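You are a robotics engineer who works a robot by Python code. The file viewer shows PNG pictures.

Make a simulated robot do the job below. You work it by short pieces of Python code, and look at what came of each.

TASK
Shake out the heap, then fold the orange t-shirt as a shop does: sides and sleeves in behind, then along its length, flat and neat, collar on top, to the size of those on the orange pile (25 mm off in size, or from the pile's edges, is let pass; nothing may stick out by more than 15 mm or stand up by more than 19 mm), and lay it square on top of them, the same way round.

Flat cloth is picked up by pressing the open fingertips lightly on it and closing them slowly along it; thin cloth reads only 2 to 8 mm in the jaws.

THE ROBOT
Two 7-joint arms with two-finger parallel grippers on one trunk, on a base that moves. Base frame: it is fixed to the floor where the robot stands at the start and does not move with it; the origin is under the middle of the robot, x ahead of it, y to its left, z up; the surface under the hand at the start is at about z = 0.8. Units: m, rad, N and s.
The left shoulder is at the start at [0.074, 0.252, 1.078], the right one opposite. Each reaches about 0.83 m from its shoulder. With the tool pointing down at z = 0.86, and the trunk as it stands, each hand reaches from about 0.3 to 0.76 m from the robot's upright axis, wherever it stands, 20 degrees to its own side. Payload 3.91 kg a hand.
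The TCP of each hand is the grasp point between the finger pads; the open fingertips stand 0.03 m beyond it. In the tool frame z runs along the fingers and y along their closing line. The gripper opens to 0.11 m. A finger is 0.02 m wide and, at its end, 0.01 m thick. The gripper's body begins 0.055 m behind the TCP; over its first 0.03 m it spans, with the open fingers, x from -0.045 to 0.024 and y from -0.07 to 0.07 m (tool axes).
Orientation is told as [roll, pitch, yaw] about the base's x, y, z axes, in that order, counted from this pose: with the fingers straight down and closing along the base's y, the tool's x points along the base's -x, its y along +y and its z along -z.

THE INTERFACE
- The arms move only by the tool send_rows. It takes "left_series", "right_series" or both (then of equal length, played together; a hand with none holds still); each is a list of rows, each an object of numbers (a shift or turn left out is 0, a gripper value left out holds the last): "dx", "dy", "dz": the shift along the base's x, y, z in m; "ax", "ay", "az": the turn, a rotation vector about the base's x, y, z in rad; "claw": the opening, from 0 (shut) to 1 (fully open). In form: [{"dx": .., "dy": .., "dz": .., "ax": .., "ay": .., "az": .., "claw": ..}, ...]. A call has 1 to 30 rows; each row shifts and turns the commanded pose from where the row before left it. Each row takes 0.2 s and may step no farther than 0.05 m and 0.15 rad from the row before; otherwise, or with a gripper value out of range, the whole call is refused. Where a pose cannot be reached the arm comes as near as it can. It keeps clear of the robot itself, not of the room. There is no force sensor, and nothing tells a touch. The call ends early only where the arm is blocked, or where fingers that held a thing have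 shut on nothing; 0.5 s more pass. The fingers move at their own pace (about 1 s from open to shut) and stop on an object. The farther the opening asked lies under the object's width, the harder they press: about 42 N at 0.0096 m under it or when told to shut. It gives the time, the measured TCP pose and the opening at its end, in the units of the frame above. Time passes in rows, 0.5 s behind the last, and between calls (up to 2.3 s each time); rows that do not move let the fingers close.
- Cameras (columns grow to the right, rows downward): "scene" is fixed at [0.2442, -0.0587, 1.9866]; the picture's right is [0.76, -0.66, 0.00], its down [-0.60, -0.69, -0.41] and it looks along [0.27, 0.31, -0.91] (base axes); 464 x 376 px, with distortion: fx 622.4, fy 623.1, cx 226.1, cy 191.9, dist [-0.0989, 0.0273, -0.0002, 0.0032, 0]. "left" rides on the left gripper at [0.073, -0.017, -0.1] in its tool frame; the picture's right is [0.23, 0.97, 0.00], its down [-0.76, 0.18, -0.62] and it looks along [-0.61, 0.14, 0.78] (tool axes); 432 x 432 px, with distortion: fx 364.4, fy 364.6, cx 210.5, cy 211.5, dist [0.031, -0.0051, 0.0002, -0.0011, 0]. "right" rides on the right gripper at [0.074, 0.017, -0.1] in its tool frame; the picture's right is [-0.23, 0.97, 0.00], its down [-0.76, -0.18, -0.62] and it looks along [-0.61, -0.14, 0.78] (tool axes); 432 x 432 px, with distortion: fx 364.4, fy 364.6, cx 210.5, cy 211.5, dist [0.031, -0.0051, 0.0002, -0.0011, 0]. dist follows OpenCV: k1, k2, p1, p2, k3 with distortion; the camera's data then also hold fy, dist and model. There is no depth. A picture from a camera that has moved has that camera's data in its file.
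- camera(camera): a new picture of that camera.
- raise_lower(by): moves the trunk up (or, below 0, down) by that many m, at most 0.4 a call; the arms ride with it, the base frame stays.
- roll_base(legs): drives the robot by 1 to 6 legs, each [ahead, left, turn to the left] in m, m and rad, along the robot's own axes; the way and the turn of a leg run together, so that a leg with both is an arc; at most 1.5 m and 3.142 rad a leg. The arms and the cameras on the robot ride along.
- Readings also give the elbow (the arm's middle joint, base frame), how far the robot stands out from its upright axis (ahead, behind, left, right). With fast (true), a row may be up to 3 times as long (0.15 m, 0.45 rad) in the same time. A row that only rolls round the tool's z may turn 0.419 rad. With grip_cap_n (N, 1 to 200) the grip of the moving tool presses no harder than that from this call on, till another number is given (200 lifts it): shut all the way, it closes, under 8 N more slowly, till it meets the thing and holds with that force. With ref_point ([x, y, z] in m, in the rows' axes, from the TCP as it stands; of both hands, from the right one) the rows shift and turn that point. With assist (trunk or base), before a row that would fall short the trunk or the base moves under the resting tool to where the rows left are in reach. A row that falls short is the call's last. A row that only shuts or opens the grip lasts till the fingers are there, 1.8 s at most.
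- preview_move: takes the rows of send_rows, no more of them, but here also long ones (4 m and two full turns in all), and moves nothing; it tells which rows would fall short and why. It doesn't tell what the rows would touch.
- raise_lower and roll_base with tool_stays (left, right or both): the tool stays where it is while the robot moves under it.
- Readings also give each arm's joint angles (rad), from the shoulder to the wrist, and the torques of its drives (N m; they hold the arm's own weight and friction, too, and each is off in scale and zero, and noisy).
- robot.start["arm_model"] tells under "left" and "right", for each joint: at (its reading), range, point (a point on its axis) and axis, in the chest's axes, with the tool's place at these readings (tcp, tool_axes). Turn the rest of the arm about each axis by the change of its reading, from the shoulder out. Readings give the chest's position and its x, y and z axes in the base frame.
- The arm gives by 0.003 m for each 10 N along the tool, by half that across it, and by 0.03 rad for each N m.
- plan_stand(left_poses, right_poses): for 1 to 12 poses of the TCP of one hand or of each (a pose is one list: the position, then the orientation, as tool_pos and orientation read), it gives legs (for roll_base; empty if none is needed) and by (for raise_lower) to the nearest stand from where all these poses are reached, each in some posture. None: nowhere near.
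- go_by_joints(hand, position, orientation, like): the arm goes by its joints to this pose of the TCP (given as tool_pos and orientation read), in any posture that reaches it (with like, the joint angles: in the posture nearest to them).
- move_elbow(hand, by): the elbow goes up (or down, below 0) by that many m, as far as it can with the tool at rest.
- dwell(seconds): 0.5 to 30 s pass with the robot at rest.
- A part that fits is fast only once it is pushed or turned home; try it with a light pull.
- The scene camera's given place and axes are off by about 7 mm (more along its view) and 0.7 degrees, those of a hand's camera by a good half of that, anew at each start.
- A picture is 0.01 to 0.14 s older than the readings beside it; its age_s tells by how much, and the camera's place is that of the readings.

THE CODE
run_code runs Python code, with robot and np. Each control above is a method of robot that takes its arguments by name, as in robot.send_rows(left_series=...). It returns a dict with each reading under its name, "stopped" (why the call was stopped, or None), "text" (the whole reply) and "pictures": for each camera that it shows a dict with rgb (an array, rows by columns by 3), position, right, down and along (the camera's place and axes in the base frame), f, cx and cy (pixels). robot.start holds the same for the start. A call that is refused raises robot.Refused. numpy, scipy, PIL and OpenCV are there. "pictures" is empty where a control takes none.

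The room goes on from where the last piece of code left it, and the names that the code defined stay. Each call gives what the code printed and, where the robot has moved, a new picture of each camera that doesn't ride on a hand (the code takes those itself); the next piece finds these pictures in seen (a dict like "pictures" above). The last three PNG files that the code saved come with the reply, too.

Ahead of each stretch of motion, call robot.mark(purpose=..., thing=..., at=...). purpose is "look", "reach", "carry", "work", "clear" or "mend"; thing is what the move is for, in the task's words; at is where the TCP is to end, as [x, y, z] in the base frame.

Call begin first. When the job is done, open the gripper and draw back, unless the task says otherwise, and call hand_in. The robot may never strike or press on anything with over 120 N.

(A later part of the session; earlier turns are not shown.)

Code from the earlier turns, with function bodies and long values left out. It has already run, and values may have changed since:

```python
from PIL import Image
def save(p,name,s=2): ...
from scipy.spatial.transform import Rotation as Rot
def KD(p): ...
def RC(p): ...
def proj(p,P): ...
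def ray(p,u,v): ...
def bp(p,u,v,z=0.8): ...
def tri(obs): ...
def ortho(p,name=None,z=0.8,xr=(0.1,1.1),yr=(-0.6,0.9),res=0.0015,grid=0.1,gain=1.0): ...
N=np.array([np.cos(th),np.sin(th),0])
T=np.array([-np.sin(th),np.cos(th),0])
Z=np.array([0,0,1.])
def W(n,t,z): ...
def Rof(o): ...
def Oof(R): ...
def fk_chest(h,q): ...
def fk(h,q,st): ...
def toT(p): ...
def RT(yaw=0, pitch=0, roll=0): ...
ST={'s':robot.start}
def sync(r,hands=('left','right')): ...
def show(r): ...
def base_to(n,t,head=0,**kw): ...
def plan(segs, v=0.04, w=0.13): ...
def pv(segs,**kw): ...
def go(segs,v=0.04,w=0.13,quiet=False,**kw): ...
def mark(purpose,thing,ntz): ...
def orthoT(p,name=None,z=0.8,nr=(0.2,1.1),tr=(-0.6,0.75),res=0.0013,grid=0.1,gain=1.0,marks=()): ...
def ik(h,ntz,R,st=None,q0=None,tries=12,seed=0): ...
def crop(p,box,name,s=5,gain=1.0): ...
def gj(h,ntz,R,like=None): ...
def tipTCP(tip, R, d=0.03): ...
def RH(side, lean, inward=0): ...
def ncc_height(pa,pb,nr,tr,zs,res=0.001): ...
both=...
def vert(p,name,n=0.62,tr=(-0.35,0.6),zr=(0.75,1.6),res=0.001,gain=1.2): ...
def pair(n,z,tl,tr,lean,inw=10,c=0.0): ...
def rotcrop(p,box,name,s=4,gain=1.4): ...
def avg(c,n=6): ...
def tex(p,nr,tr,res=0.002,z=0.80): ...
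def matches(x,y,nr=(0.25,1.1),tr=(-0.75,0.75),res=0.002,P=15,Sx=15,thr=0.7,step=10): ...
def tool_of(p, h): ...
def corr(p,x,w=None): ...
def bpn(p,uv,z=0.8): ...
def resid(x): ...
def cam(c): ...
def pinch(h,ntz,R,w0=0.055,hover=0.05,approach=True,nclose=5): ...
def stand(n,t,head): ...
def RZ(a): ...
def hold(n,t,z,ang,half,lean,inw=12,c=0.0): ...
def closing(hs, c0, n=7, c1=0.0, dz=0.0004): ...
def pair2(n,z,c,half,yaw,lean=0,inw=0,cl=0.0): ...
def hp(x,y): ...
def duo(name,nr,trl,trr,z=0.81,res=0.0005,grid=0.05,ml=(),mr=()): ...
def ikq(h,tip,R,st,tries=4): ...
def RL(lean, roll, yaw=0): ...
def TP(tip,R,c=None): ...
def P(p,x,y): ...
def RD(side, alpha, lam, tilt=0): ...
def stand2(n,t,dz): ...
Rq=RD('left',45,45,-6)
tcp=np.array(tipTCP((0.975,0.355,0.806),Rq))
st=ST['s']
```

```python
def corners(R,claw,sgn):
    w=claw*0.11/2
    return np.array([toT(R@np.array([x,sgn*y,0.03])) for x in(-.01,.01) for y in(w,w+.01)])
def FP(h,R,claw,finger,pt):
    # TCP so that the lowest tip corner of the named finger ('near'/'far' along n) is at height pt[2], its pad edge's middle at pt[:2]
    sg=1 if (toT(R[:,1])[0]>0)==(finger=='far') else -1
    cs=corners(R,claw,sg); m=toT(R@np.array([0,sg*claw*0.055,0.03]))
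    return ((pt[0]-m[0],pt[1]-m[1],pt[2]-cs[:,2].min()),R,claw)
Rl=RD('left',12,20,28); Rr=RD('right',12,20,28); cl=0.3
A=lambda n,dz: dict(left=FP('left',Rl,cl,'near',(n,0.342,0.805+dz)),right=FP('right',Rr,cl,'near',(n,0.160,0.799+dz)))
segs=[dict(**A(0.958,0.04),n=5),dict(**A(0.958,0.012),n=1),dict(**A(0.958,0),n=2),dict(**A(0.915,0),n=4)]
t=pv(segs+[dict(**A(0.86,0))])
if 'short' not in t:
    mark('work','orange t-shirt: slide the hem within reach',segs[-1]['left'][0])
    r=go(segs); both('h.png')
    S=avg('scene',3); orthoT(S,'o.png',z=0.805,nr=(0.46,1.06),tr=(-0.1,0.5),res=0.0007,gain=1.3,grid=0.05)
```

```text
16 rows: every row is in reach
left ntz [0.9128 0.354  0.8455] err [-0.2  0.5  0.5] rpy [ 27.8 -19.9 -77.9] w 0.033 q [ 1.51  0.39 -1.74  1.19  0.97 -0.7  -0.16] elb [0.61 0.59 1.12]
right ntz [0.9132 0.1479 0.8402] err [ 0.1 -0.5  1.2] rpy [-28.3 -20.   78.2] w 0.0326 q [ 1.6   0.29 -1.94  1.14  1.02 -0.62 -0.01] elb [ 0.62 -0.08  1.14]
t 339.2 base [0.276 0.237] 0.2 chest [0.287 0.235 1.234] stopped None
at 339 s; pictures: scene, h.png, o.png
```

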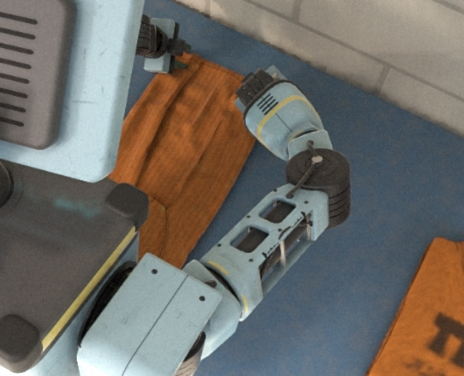

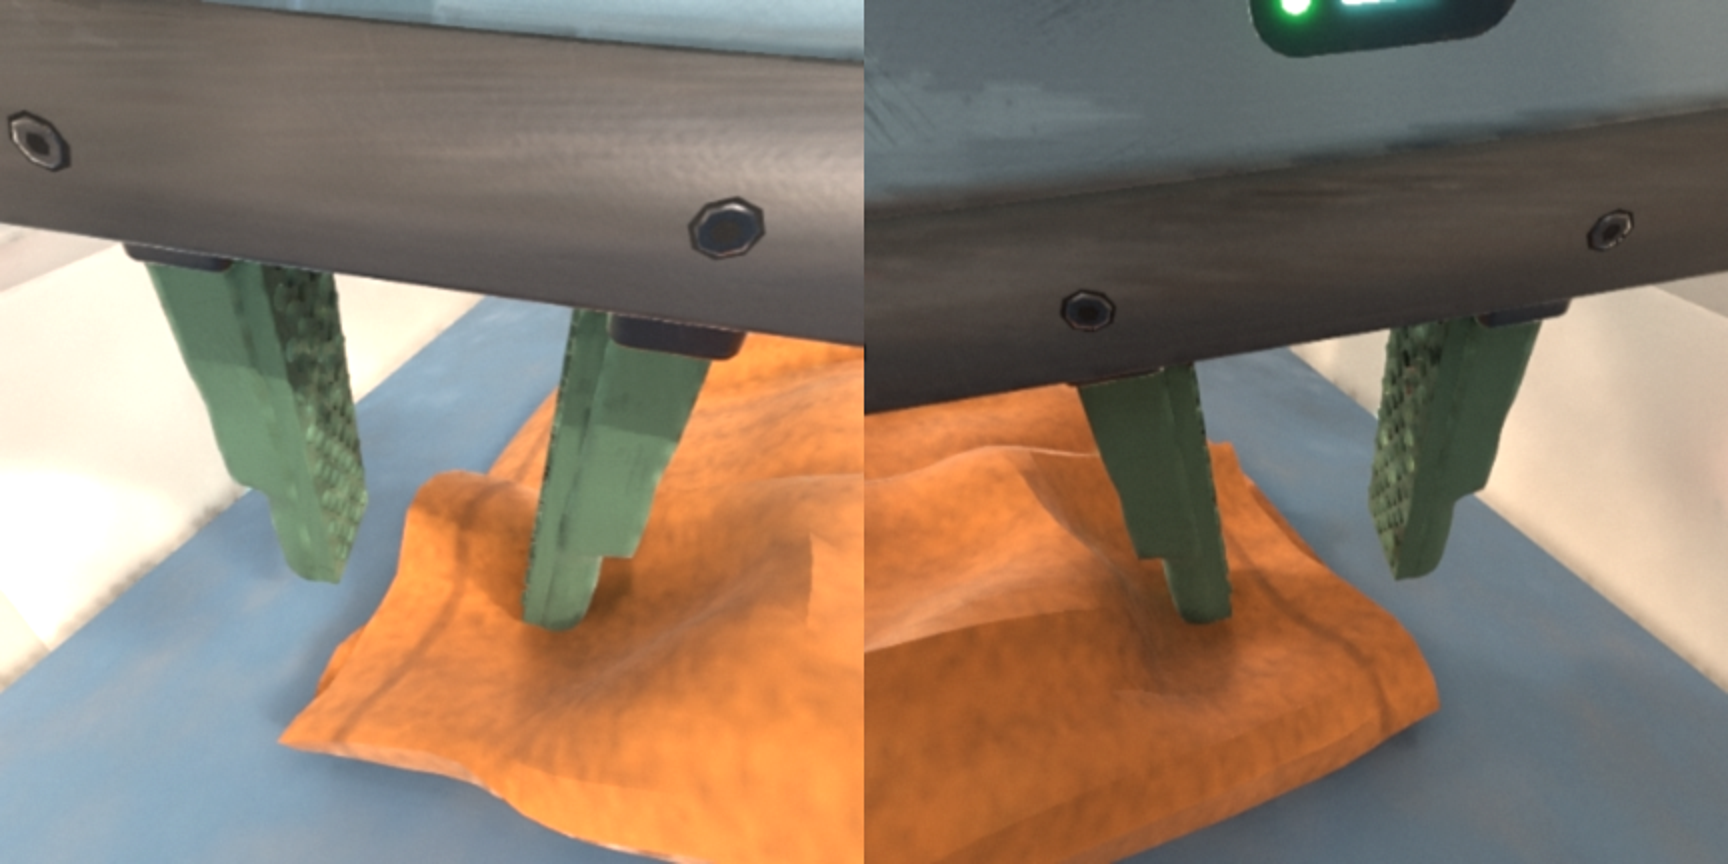

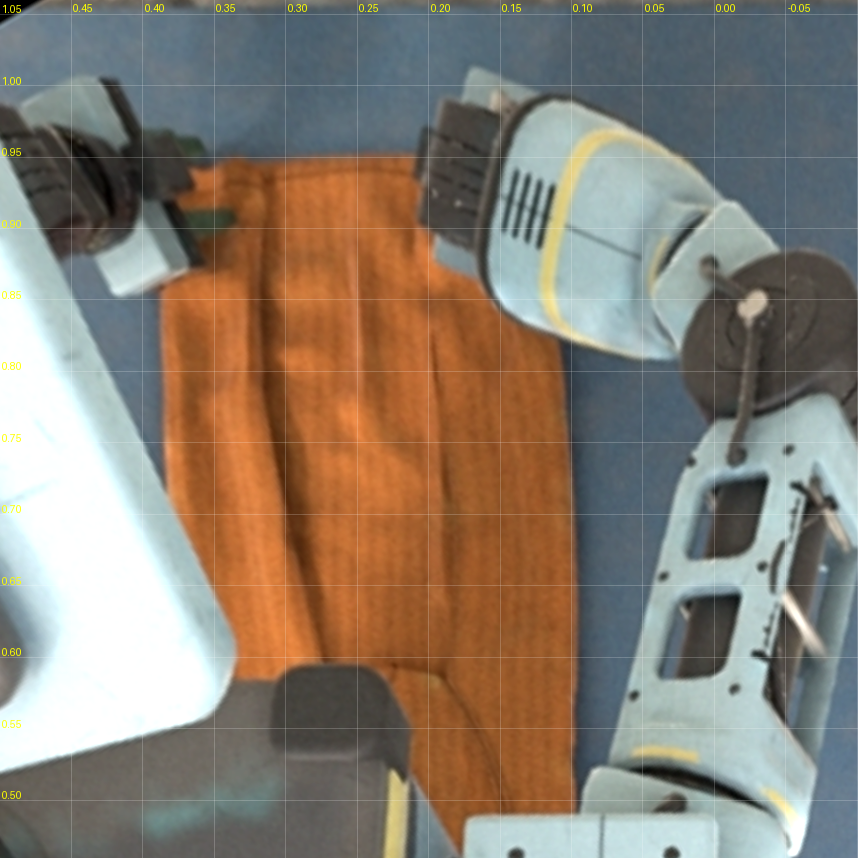

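```python
TZ={'left':0.801,'right':0.7957}
def B(n,til,tir,cl,dz=0):
    return dict(left=FP('left',RD('left',12,22,til),cl,'near',(n,0.342,0.8055+dz)),right=FP('right',RD('right',12,22,tir),cl,'near',(n,0.160,0.7995+dz)))
segs=[dict(**B(0.900,21,21,0.32),n=1),dict(**B(0.885,14,14,0.34),n=1),dict(**B(0.872,7,7,0.36),n=1),dict(**B(0.860,0,0,0.38),n=1),dict(**B(0.850,-6,-5,0.38),n=2)]
for h in('left','right'):
    p,Rq,c_=segs[-1][h]; sg=1 if toT(Rq[:,1])[0]>0 else -1
    print(h,np.round(p,3),'far finger above table',(p[2]+corners(Rq,c_,sg)[:,2].min()-TZ[h]).round(4))
t=pv(segs)
if 'short' not in t:
    r=go(segs); both('h.png')
    S=avg('scene',3); orthoT(S,'o.png',z=0.805,nr=(0.46,1.06),tr=(-0.1,0.5),res=0.0007,gain=1.3,grid=0.05)
```

```text
left [0.871 0.357 0.835] far finger above table -0.0005
right [0.871 0.145 0.829] far finger above table -0.0004
6 rows: every row is in reach
left ntz [0.8717 0.3579 0.8363] err [0.4 0.8 1.4] rpy [ -6.2 -22.  -77.9] w 0.0425 q [ 1.46  0.29 -1.55  0.79  1.77 -1.11 -1.  ] elb [0.61 0.55 1.11]
right ntz [0.8705 0.1438 0.8302] err [-0.3 -1.1  0.9] rpy [  4.9 -22.4  78.2] w 0.0414 q [ 1.49  0.24 -1.68  0.8   1.85 -1.02 -0.96] elb [ 0.62 -0.07  1.12]
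t 341.1 base [0.276 0.237] 0.2 chest [0.287 0.235 1.234] stopped None
at 341 s; pictures: scene, h.png, o.png
```

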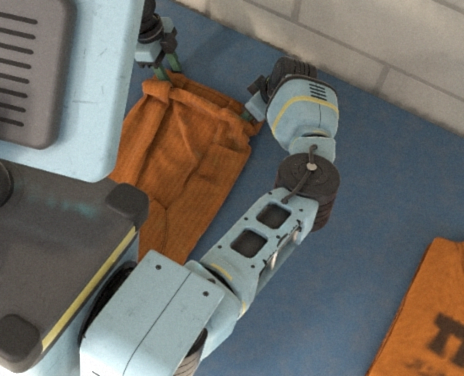

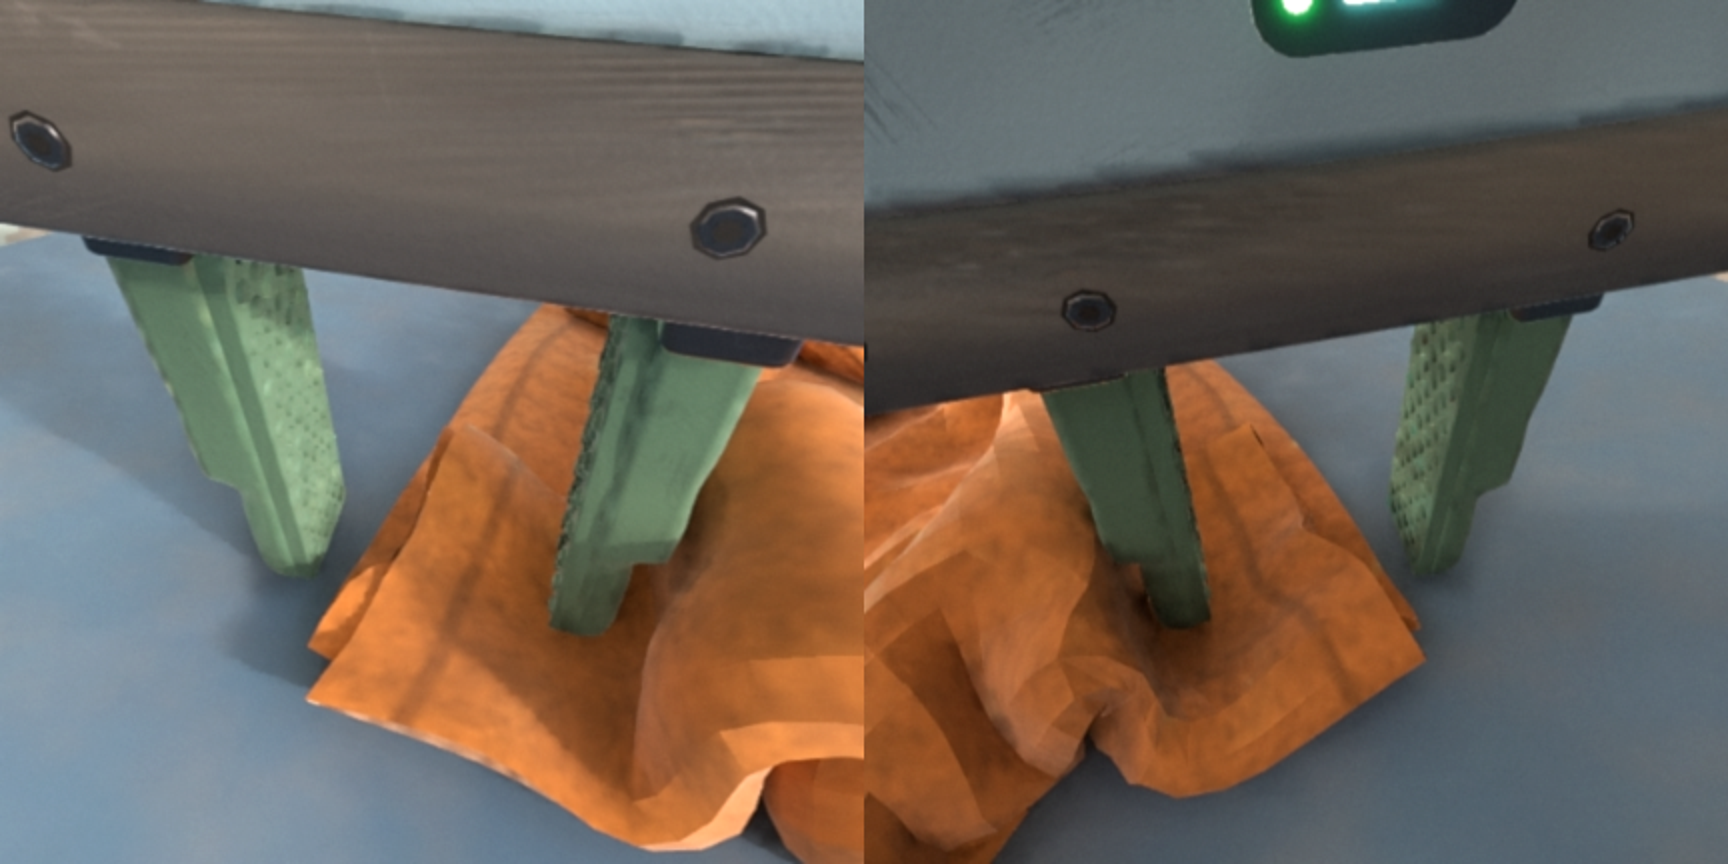

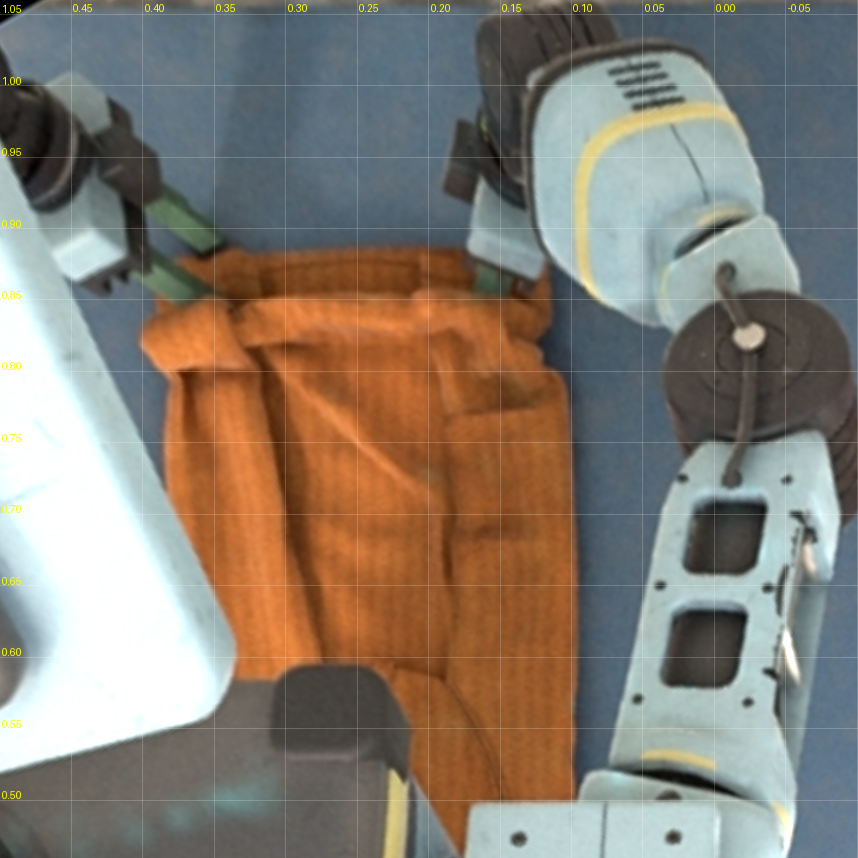

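```python
mark('work','orange t-shirt: fold it along its length',(0.90,0.345,0.97))
segs=[dict(**B(0.853,-6,-5,0.19),n=2),dict(**B(0.856,-6,-5,0.0),n=2),dict(left=(None,None,0.0),right=(None,None,0.0),n=2)]
for s_,c_ in zip(segs[:2],((0.38,0.19),(0.19,0.0))):
    for h in('left','right'): s_[h]=(s_[h][0],s_[h][1],c_)
def H(n,z,ti,a=8,l=20,tl=0.340,tr=0.162,cl=0.0):
    return dict(left=TP((n,tl,z+0.003),RD('left',a,l,ti),cl),right=TP((n,tr,z-0.002),RD('right',a,l,ti),cl))
s2=[dict(**H(0.875,0.845,5,10,21),n=2),dict(**H(0.905,0.93,18),n=3)]
t=pv(segs+s2)
if 'short' not in t:
    r=go(segs+s2); both('h.png')
    S=avg('scene',3); orthoT(S,'o.png',z=0.805,nr=(0.46,1.06),tr=(-0.1,0.5),res=0.0007,gain=1.3,grid=0.05)
```

```text
11 rows: every row is in reach
left ntz [0.8939 0.3481 0.9593] err [-0.6 -0.3 -0.5] rpy [ 17.8 -20.3 -82. ] w 0.0044 q [ 1.71  0.48 -1.68  1.35  1.4  -0.93 -0.45] elb [0.61 0.61 1.19]
right ntz [0.8937 0.1519 0.9544] err [-0.8 -1.7 -0.4] rpy [-18.2 -20.   82.2] w 0.0044 q [ 1.8   0.4  -1.86  1.32  1.47 -0.83 -0.37] elb [ 0.63 -0.12  1.21]
t 344.6 base [0.276 0.237] 0.2 chest [0.288 0.235 1.234] stopped None
at 345 s; pictures: scene, h.png, o.png
```

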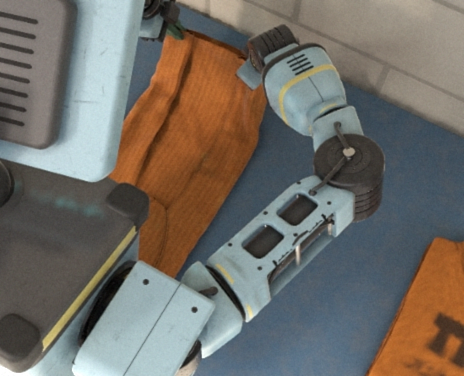

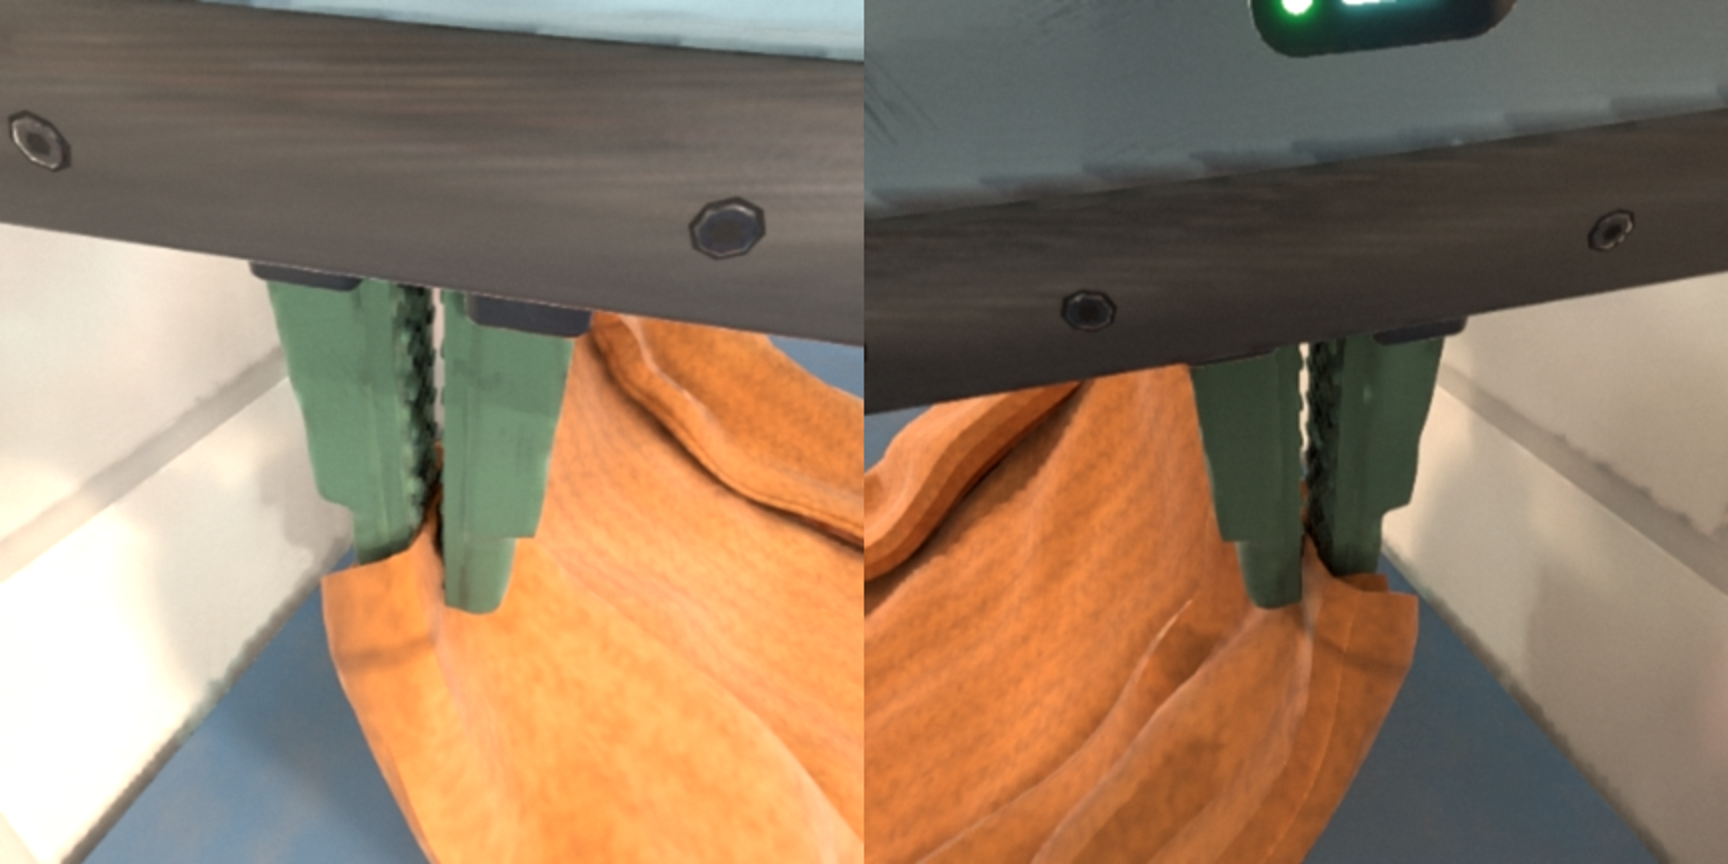

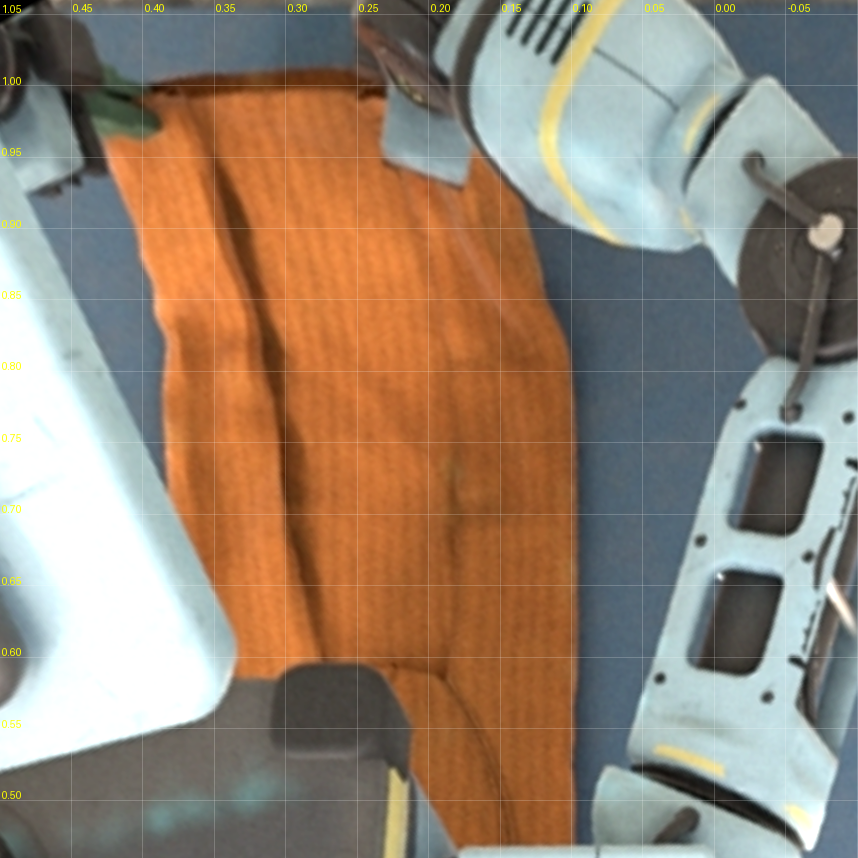

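```python
def ikn(h,tip,R,st,q0):
    o=ik(h,tipTCP(tip,R),R,st,q0=q0,tries=1); return o[0] if o else None
for nb in (-0.04,-0.10,-0.16):
    st=stand(nb,0.24,0); q=np.array(ST['s']['left_joint angles']); print('nb',nb)
    for tip,ti,l in (((0.58,0.33,1.09),20,20),((0.45,0.33,0.98),20,20),((0.335,0.33,0.83),25,20),((0.27,0.36,0.83),50,20),((0.305,0.36,0.80),75,20),((0.305,0.36,0.78),85,25),((0.36,0.36,0.95),50,20),((0.48,0.36,1.12),20,20)):
        o=ikn('left',tip,RD('left',0,l,ti),st,q)
        print('  ',tip,ti,None if o is None else (o[0],o[1].tolist(),o[2].tolist()))
        if o is not None: q=o[1]
```

```text
nb -0.04
   (0.58, 0.33, 1.09) 20 (np.float64(0.74), [1.82, 0.5, -1.39, 1.42, 1.45, -1.27, -0.58], [0.3, 0.62, 1.23])
   (0.45, 0.33, 0.98) 20 (np.float64(0.52), [1.57, 0.71, -1.43, 2.0, 1.13, -1.2, -0.2], [0.25, 0.68, 1.16])
   (0.335, 0.33, 0.83) 25 (np.float64(0.3), [0.88, 0.74, -1.29, 2.21, 0.42, -1.22, -0.09], [0.15, 0.69, 1.02])
   (0.27, 0.36, 0.83) 50 (np.float64(0.15), [0.09, 0.7, -0.96, 2.36, -0.51, -1.1, -0.13], [-0.04, 0.68, 0.96])
   (0.305, 0.36, 0.8) 75 (np.float64(0.54), [0.01, 0.51, -0.94, 1.97, -1.3, -0.91, 0.37], [-0.07, 0.63, 0.93])
   (0.305, 0.36, 0.78) 85 (np.float64(0.77), [0.07, 0.46, -1.03, 1.75, -1.6, -1.04, 0.76], [-0.05, 0.62, 0.92])
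   (0.36, 0.36, 0.95) 50 (np.float64(0.02), [0.37, 0.52, -0.7, 2.5, -0.04, -1.44, -0.48], [0.05, 0.64, 0.93])
   (0.48, 0.36, 1.12) 20 (np.float64(0.63), [1.85, 0.74, -1.34, 1.88, 1.47, -1.35, -0.35], [0.26, 0.69, 1.24])
nb -0.1
   (0.58, 0.33, 1.09) 20 (np.float64(0.73), [1.81, 0.34, -1.33, 1.06, 1.46, -1.28, -0.81], [0.25, 0.57, 1.23])
   (0.45, 0.33, 0.98) 20 (np.float64(0.76), [1.57, 0.63, -1.39, 1.75, 1.2, -1.18, -0.38], [0.21, 0.66, 1.16])
   (0.335, 0.33, 0.83) 25 (np.float64(0.47), [0.98, 0.7, -1.27, 2.04, 0.55, -1.15, -0.19], [0.12, 0.68, 1.03])
   (0.27, 0.36, 0.83) 50 (np.float64(0.25), [0.29, 0.68, -0.96, 2.27, -0.33, -1.09, -0.14], [-0.04, 0.68, 0.96])
   (0.305, 0.36, 0.8) 75 (np.float64(0.62), [0.14, 0.47, -0.9, 1.89, -1.16, -0.85, 0.31], [-0.09, 0.62, 0.92])
   (0.305, 0.36, 0.78) 85 (np.float64(0.83), [0.2, 0.43, -1.01, 1.67, -1.5, -0.97, 0.74], [-0.07, 0.61, 0.92])
   (0.36, 0.36, 0.95) 50 (np.float64(0.19), [0.8, 0.71, -0.99, 2.33, 0.12, -1.35, -0.17], [0.08, 0.69, 1.01])
   (0.48, 0.36, 1.12) 20 (np.float64(0.71), [1.89, 0.64, -1.4, 1.62, 1.52, -1.3, -0.51], [0.21, 0.67, 1.25])
nb -0.16
   (0.58, 0.33, 1.09) 20 (np.float64(0.27), [1.86, -0.0, -1.14, 0.31, 1.39, -1.28, -1.24], [0.2, 0.46, 1.25])
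   (0.45, 0.33, 0.98) 20 (np.float64(0.84), [1.58, 0.52, -1.35, 1.48, 1.25, -1.16, -0.57], [0.17, 0.63, 1.16])
   (0.335, 0.33, 0.83) 25 (np.float64(0.68), [1.06, 0.63, -1.24, 1.84, 0.67, -1.08, -0.32], [0.08, 0.66, 1.04])
   (0.27, 0.36, 0.83) 50 (np.float64(0.37), [0.51, 0.68, -1.03, 2.14, -0.19, -1.07, -0.1], [-0.04, 0.68, 0.97])
   (0.305, 0.36, 0.8) 75 (np.float64(0.73), [0.29, 0.45, -0.9, 1.78, -1.05, -0.81, 0.29], [-0.1, 0.61, 0.92])
   (0.305, 0.36, 0.78) 85 (np.float64(0.8), [0.34, 0.4, -1.02, 1.56, -1.4, -0.93, 0.75], [-0.09, 0.6, 0.91])
   (0.36, 0.36, 0.95) 50 (np.float64(0.38), [1.05, 0.72, -1.16, 2.14, 0.24, -1.21, -0.08], [0.07, 0.69, 1.05])
   (0.48, 0.36, 1.12) 20 (np.float64(0.7), [1.87, 0.51, -1.37, 1.31, 1.52, -1.31, -0.7], [0.18, 0.63, 1.25])
at 345 s; pictures: none, as the robot has not moved
```

```python
kw=dict(a=0,l=20,tl=0.335,tr=0.157)
segs=[dict(**H(0.835,1.0,14,4,20,0.338,0.160),n=3),dict(**H(0.75,1.06,12,**kw),n=3),dict(**H(0.665,1.092,12,**kw),n=3),dict(**H(0.585,1.088,15,**kw),n=3)]
t=pv(segs)
if 'short' not in t:
    mark('work','orange t-shirt: fold it along its length',segs[-1]['left'][0])
    r=go(segs)
    if not r['bad']:
        both('h0.png')
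        r=base_to(-0.10,0.242,0,tool_stays='both'); print(r['text'][:200])
        both('h.png')
        S=avg('scene',3); orthoT(S,'o.png',z=0.805,nr=(0.26,1.06),tr=(-0.15,0.55),res=0.0008,gain=1.3,grid=0.05)
```

```text
12 rows: left hand would fall short: row 12 (row 12: joint 4 at its end (1 is at the shoulder); short by 0.012 m and 0.017 rad; the last pose is in reach with the trunk moved by -0.1 m; with assist the robot looks for a place from which the rows are in reach)
right hand would fall short: row 12 (row 12: joint 4 at its end (1 is at the shoulder); short by 0.008 m and 0.0 rad; no clear posture reaches the last pose from here; it does with the base -0.071 m ahead and 0.071 to the left; it does with the tool turned by [-0.244, -0.07, -0.07] rad about the base axes; with assist the robot looks for a place from which the rows are in reach)
at 345 s; pictures: scene
```

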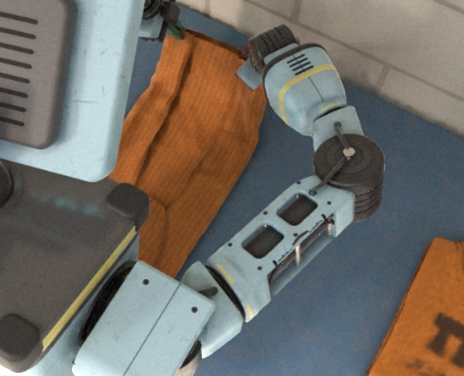

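```python
segs=[dict(**H(0.835,1.0,14,4,20,0.338,0.160),n=3),dict(**H(0.75,1.06,13,**kw),n=3),dict(**H(0.68,1.088,14,**kw),n=2),dict(**H(0.615,1.09,16,**kw),n=2)]
t=pv(segs)
if 'short' not in t:
    mark('work','orange t-shirt: fold it along its length',segs[-1]['left'][0])
    r=go(segs)
    if not r['bad']:
        r=base_to(-0.09,0.242,0,tool_stays='both'); print(r['text'][:200])
        both('h.png')
        S=avg('scene',3); orthoT(S,'o.png',z=0.805,nr=(0.26,1.06),tr=(-0.15,0.55),res=0.0008,gain=1.3,grid=0.05)
```

```text
10 rows: every row is in reach
left ntz [0.6063 0.3451 1.119 ] err [-0.5  0.2 -1.1] rpy [ 16.  -19.9 -90. ] w 0.0044 q [ 2.07  0.84 -1.56  2.47  1.5  -1.24  0.16] elb [0.54 0.72 1.29]
right ntz [0.6056 0.1465 1.1151] err [-1.1 -0.6  0. ] rpy [-16.  -20.   90.1] w 0.0044 q [ 2.24  0.75 -1.75  2.46  1.49 -1.11  0.25] elb [ 0.55 -0.22  1.33]
t 347.8 base [0.276 0.237] 0.2 chest [0.288 0.235 1.233] stopped None
left ntz [0.6086 0.3459 1.1188] err [0. 0. 0.] rpy [ 16.1 -20.2 -90. ] w 0.0044 q [ 1.91  0.2  -1.5   0.71  1.72 -1.27 -1.03] elb [0.27 0.53 1.26]
right ntz [0.609  0.1484 1.1151] err [0. 0. 0.] rpy [-15.9 -19.8  90. ] w 0.0044 q [ 1.94  0.17 -1.62  0.68  1.83 -1.23 -1.03] elb [ 0.27 -0.04  1.26]
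t 355.9 base [-0.089  0.241] 0.1 chest [-0.076  0.241  1.233] stopped None
time: 355.9
left_tool_pos: [0.4536, 0.5332, 1.1188]
left_orientation: [0.281, -0.353, -1.222]
left_width: 0.0044
left_joint angles: [1.908, 0.204, -1.504, 0.707, 1.724, -1.267, -1.033]
left_joint torq
at 356 s; pictures: scene, h.png, o.png
```

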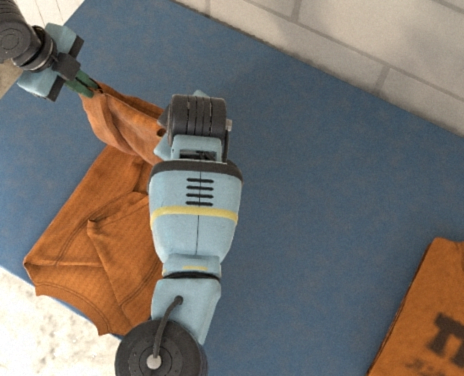

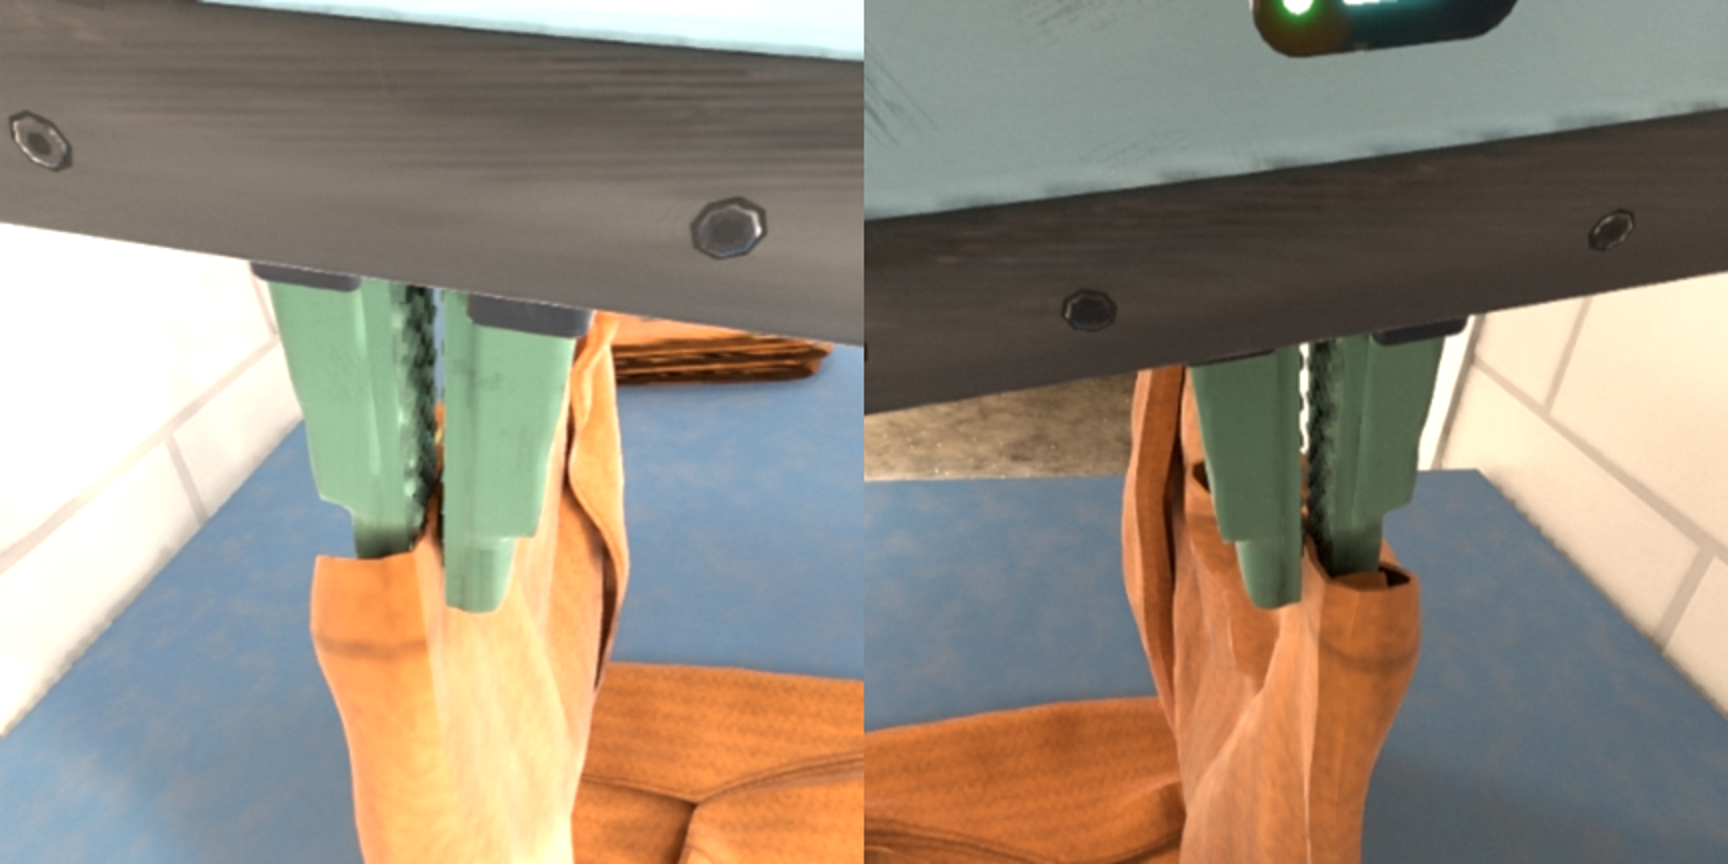

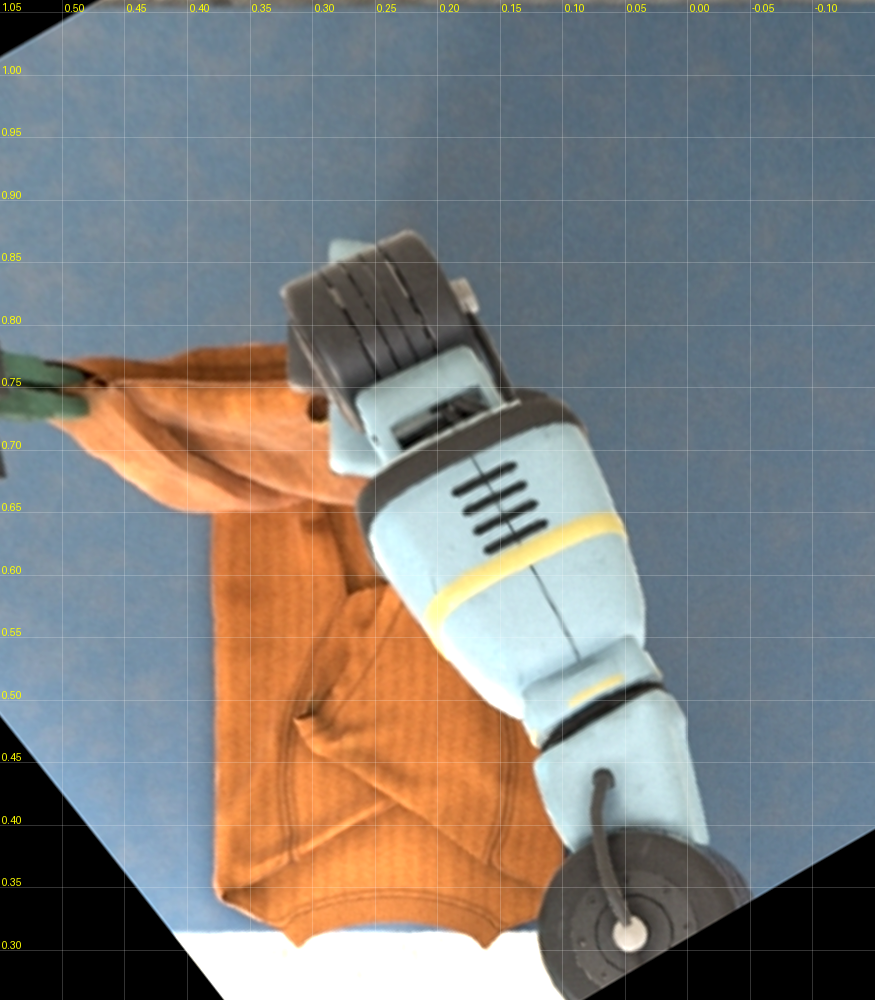

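```python
kw=dict(a=0,l=18,tl=0.331,tr=0.152)
segs=[dict(**H(0.545,1.052,20,**kw),n=3),dict(**H(0.475,0.995,24,**kw),n=3),dict(**H(0.415,0.935,28,**kw),n=3),dict(**H(0.368,0.875,32,**kw),n=3),dict(**H(0.348,0.835,34,**kw),n=2)]
t=pv(segs)
if 'short' not in t:
    mark('work','orange t-shirt: fold it along its length',segs[-1]['left'][0])
    r=go(segs); both('h.png')
    S=avg('scene',3); orthoT(S,'o.png',z=0.815,nr=(0.24,0.76),tr=(-0.02,0.5),res=0.0006,gain=1.3,grid=0.05)
```

```text
14 rows: every row is in reach
left ntz [0.3313 0.3392 0.8631] err [0.1 0.6 1.4] rpy [ 34.1 -18.1 -90.1] w 0.0044 q [ 1.44  0.68 -1.87  2.1   0.32 -1.08  0.35] elb [0.2  0.68 1.11]
right ntz [0.3323 0.1439 0.8566] err [ 1.  -0.4 -0.1] rpy [-33.8 -17.9  90.2] w 0.0044 q [ 1.53  0.64 -1.99  2.09  0.32 -1.04  0.45] elb [ 0.21 -0.19  1.13]
t 360.1 base [-0.089  0.241] 0.1 chest [-0.076  0.241  1.234] stopped None
at 361 s; pictures: scene, h.png, o.png
```

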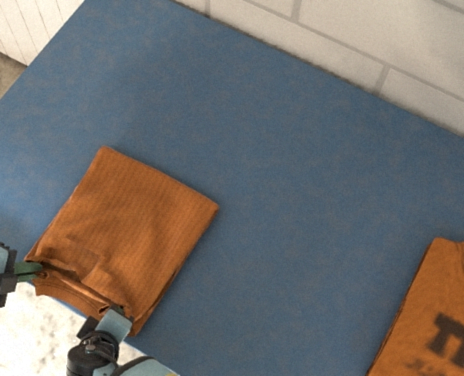

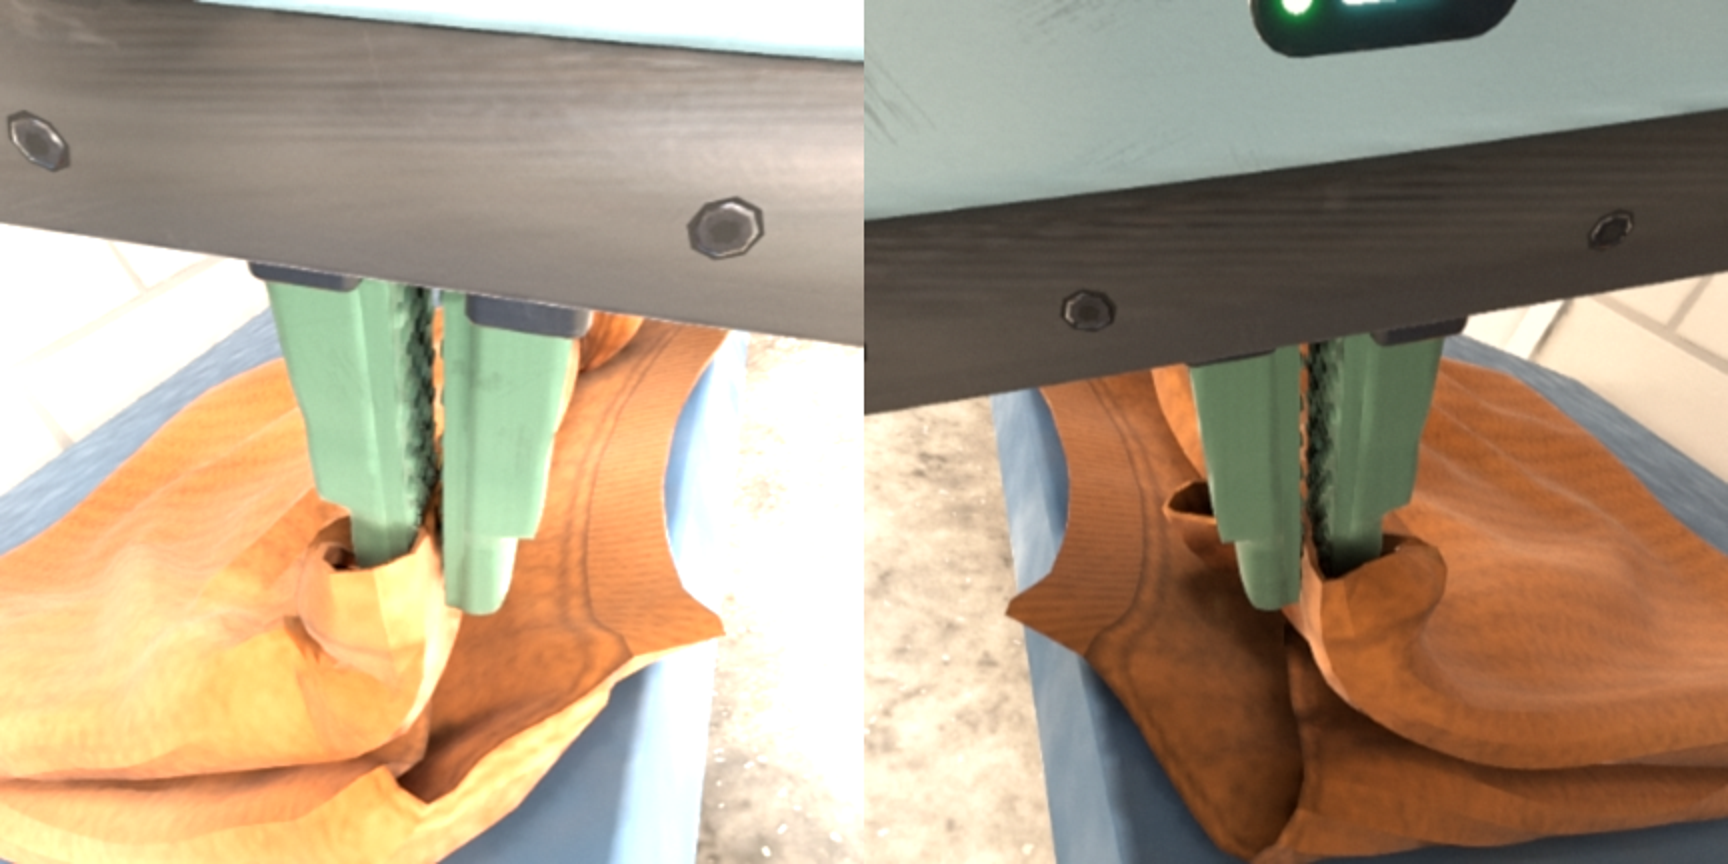

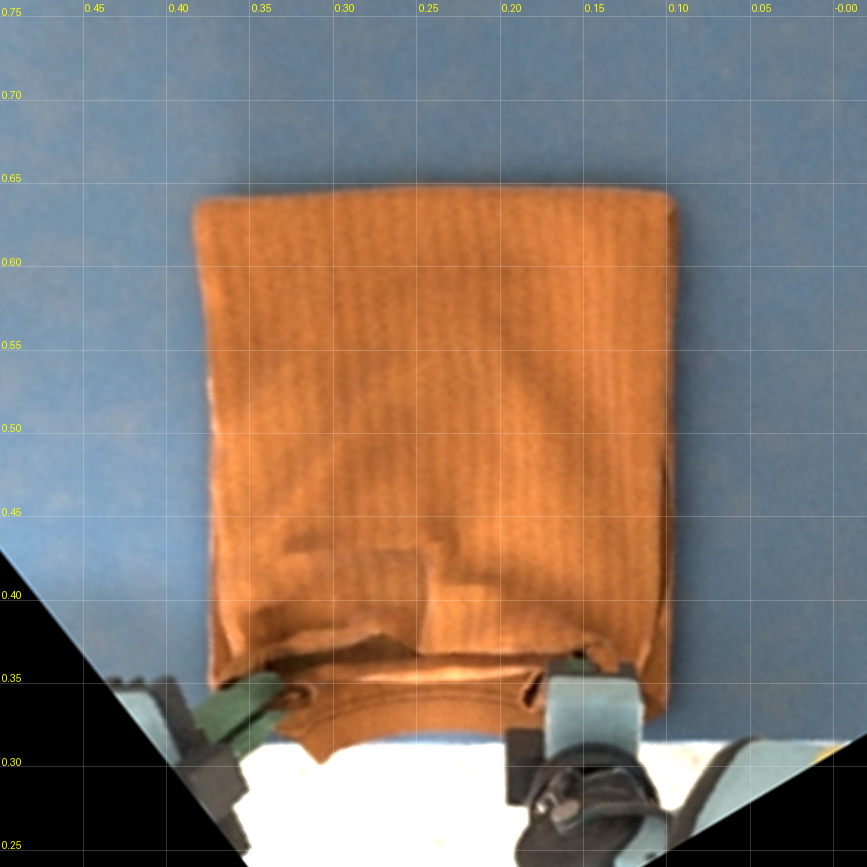

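```python
def Hx(n,z,ti,cl,l=18,tl=0.331,tr=0.151): return H(n,z,ti,0,l,tl,tr,cl)
mark('clear','hem of the orange t-shirt',(0.29,0.35,0.91))
segs=[dict(**Hx(0.336,0.821,42,0.0),n=2),
      dict(**Hx(0.333,0.820,42,0.15),n=2),
      dict(**Hx(0.303,0.845,42,0.15,tl=0.338,tr=0.144),n=3),
      dict(**Hx(0.315,0.885,30,0.0,tl=0.345,tr=0.137),n=2)]
t=pv(segs)
if 'short' not in t:
    r=go(segs); both('h.png')
    S=avg('scene',3); orthoT(S,'o.png',z=0.815,nr=(0.24,0.76),tr=(-0.02,0.5),res=0.0006,gain=1.3,grid=0.05)
```

```text
9 rows: every row is in reach
left ntz [0.2999 0.3538 0.9138] err [-0.1  0.7  1.1] rpy [ 29.7 -18.1 -90. ] w 0.0 q [ 1.53  0.77 -1.83  2.3   0.5  -1.15  0.3 ] elb [0.19 0.7  1.14]
right ntz [0.2996 0.1284 0.9078] err [-0.4 -0.6  0.1] rpy [-29.8 -17.8  90.1] w 0.0 q [ 1.63  0.74 -1.97  2.28  0.48 -1.1   0.39] elb [ 0.2  -0.21  1.16]
t 363.1 base [-0.089  0.241] 0.1 chest [-0.076  0.241  1.233] stopped None
at 363 s; pictures: scene, h.png, o.png
```

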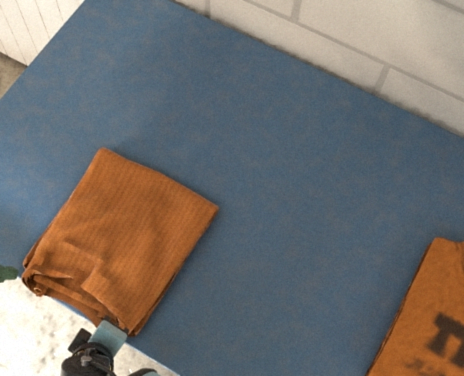

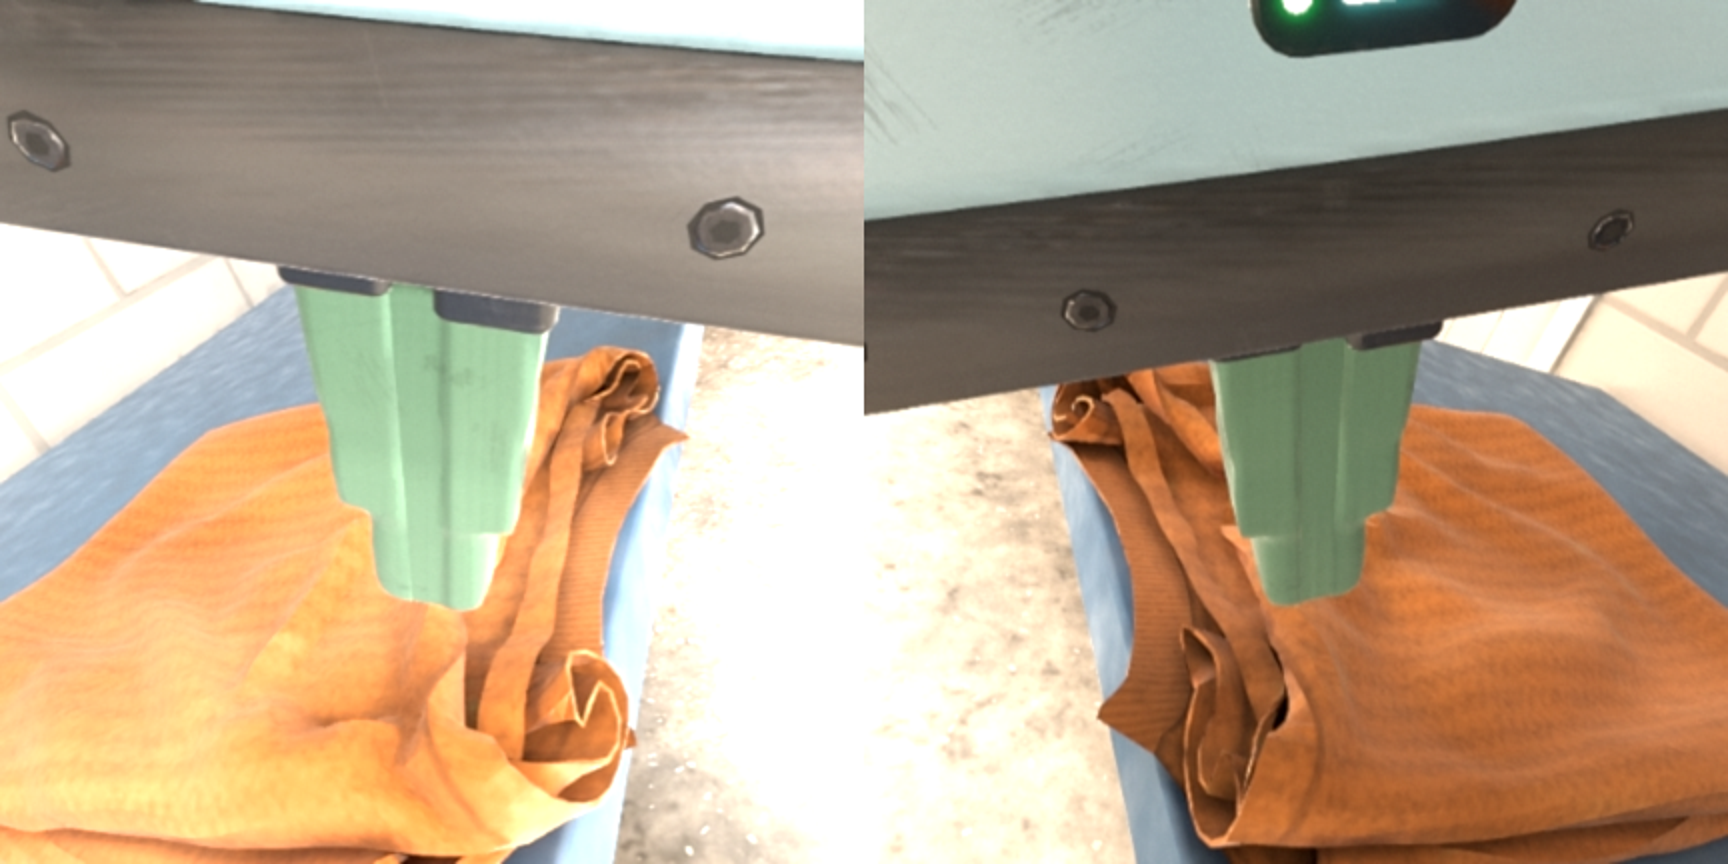

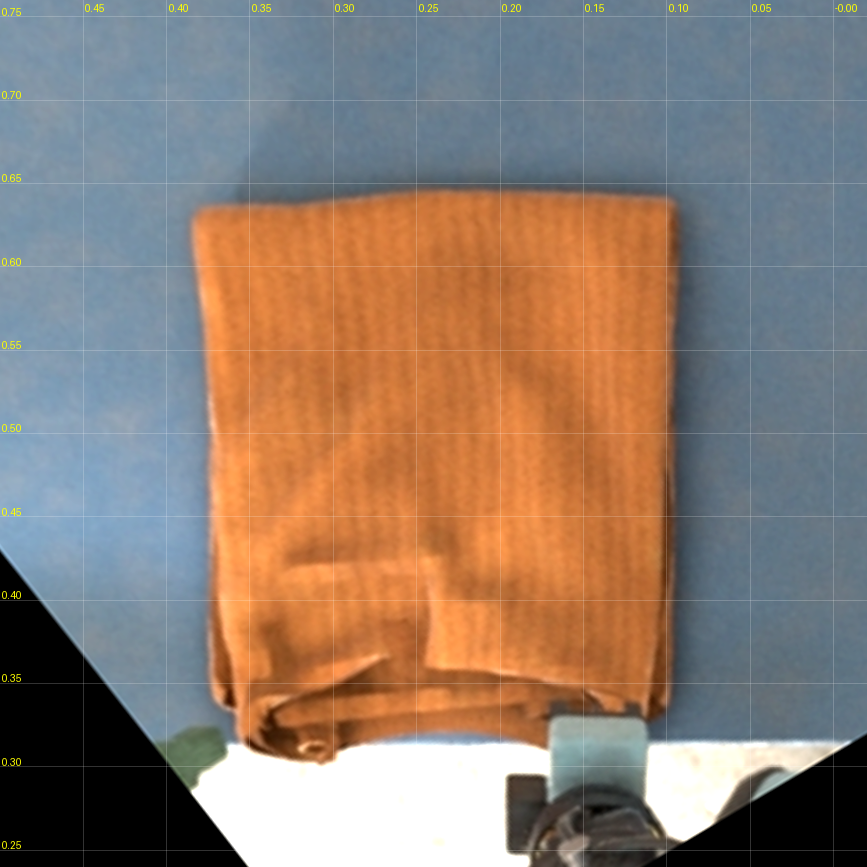

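```python
L=avg('left',4); R=avg('right',4)
a=np.hstack([L['rgb'][::-1,::-1][150:,120:370],R['rgb'][::-1,::-1][150:,62:312]]).astype(float)
a[:,250:]*=1.35
Image.fromarray(np.clip(a,0,255).astype(np.uint8)).resize((1750,987),Image.BICUBIC).save('z.png')
S=avg('scene',6); orthoT(S,'o.png',z=0.815,nr=(0.27,0.50),tr=(0.07,0.41),res=0.00025,gain=1.4,grid=0.05)
print(toT(np.array(L['position'])),toT(np.array(R['position'])))
```

```text
[0.24032315 0.43918226 0.9606157 ] [0.23182104 0.03093799 0.96266099]
at 363 s; pictures: z.png, o.png
```

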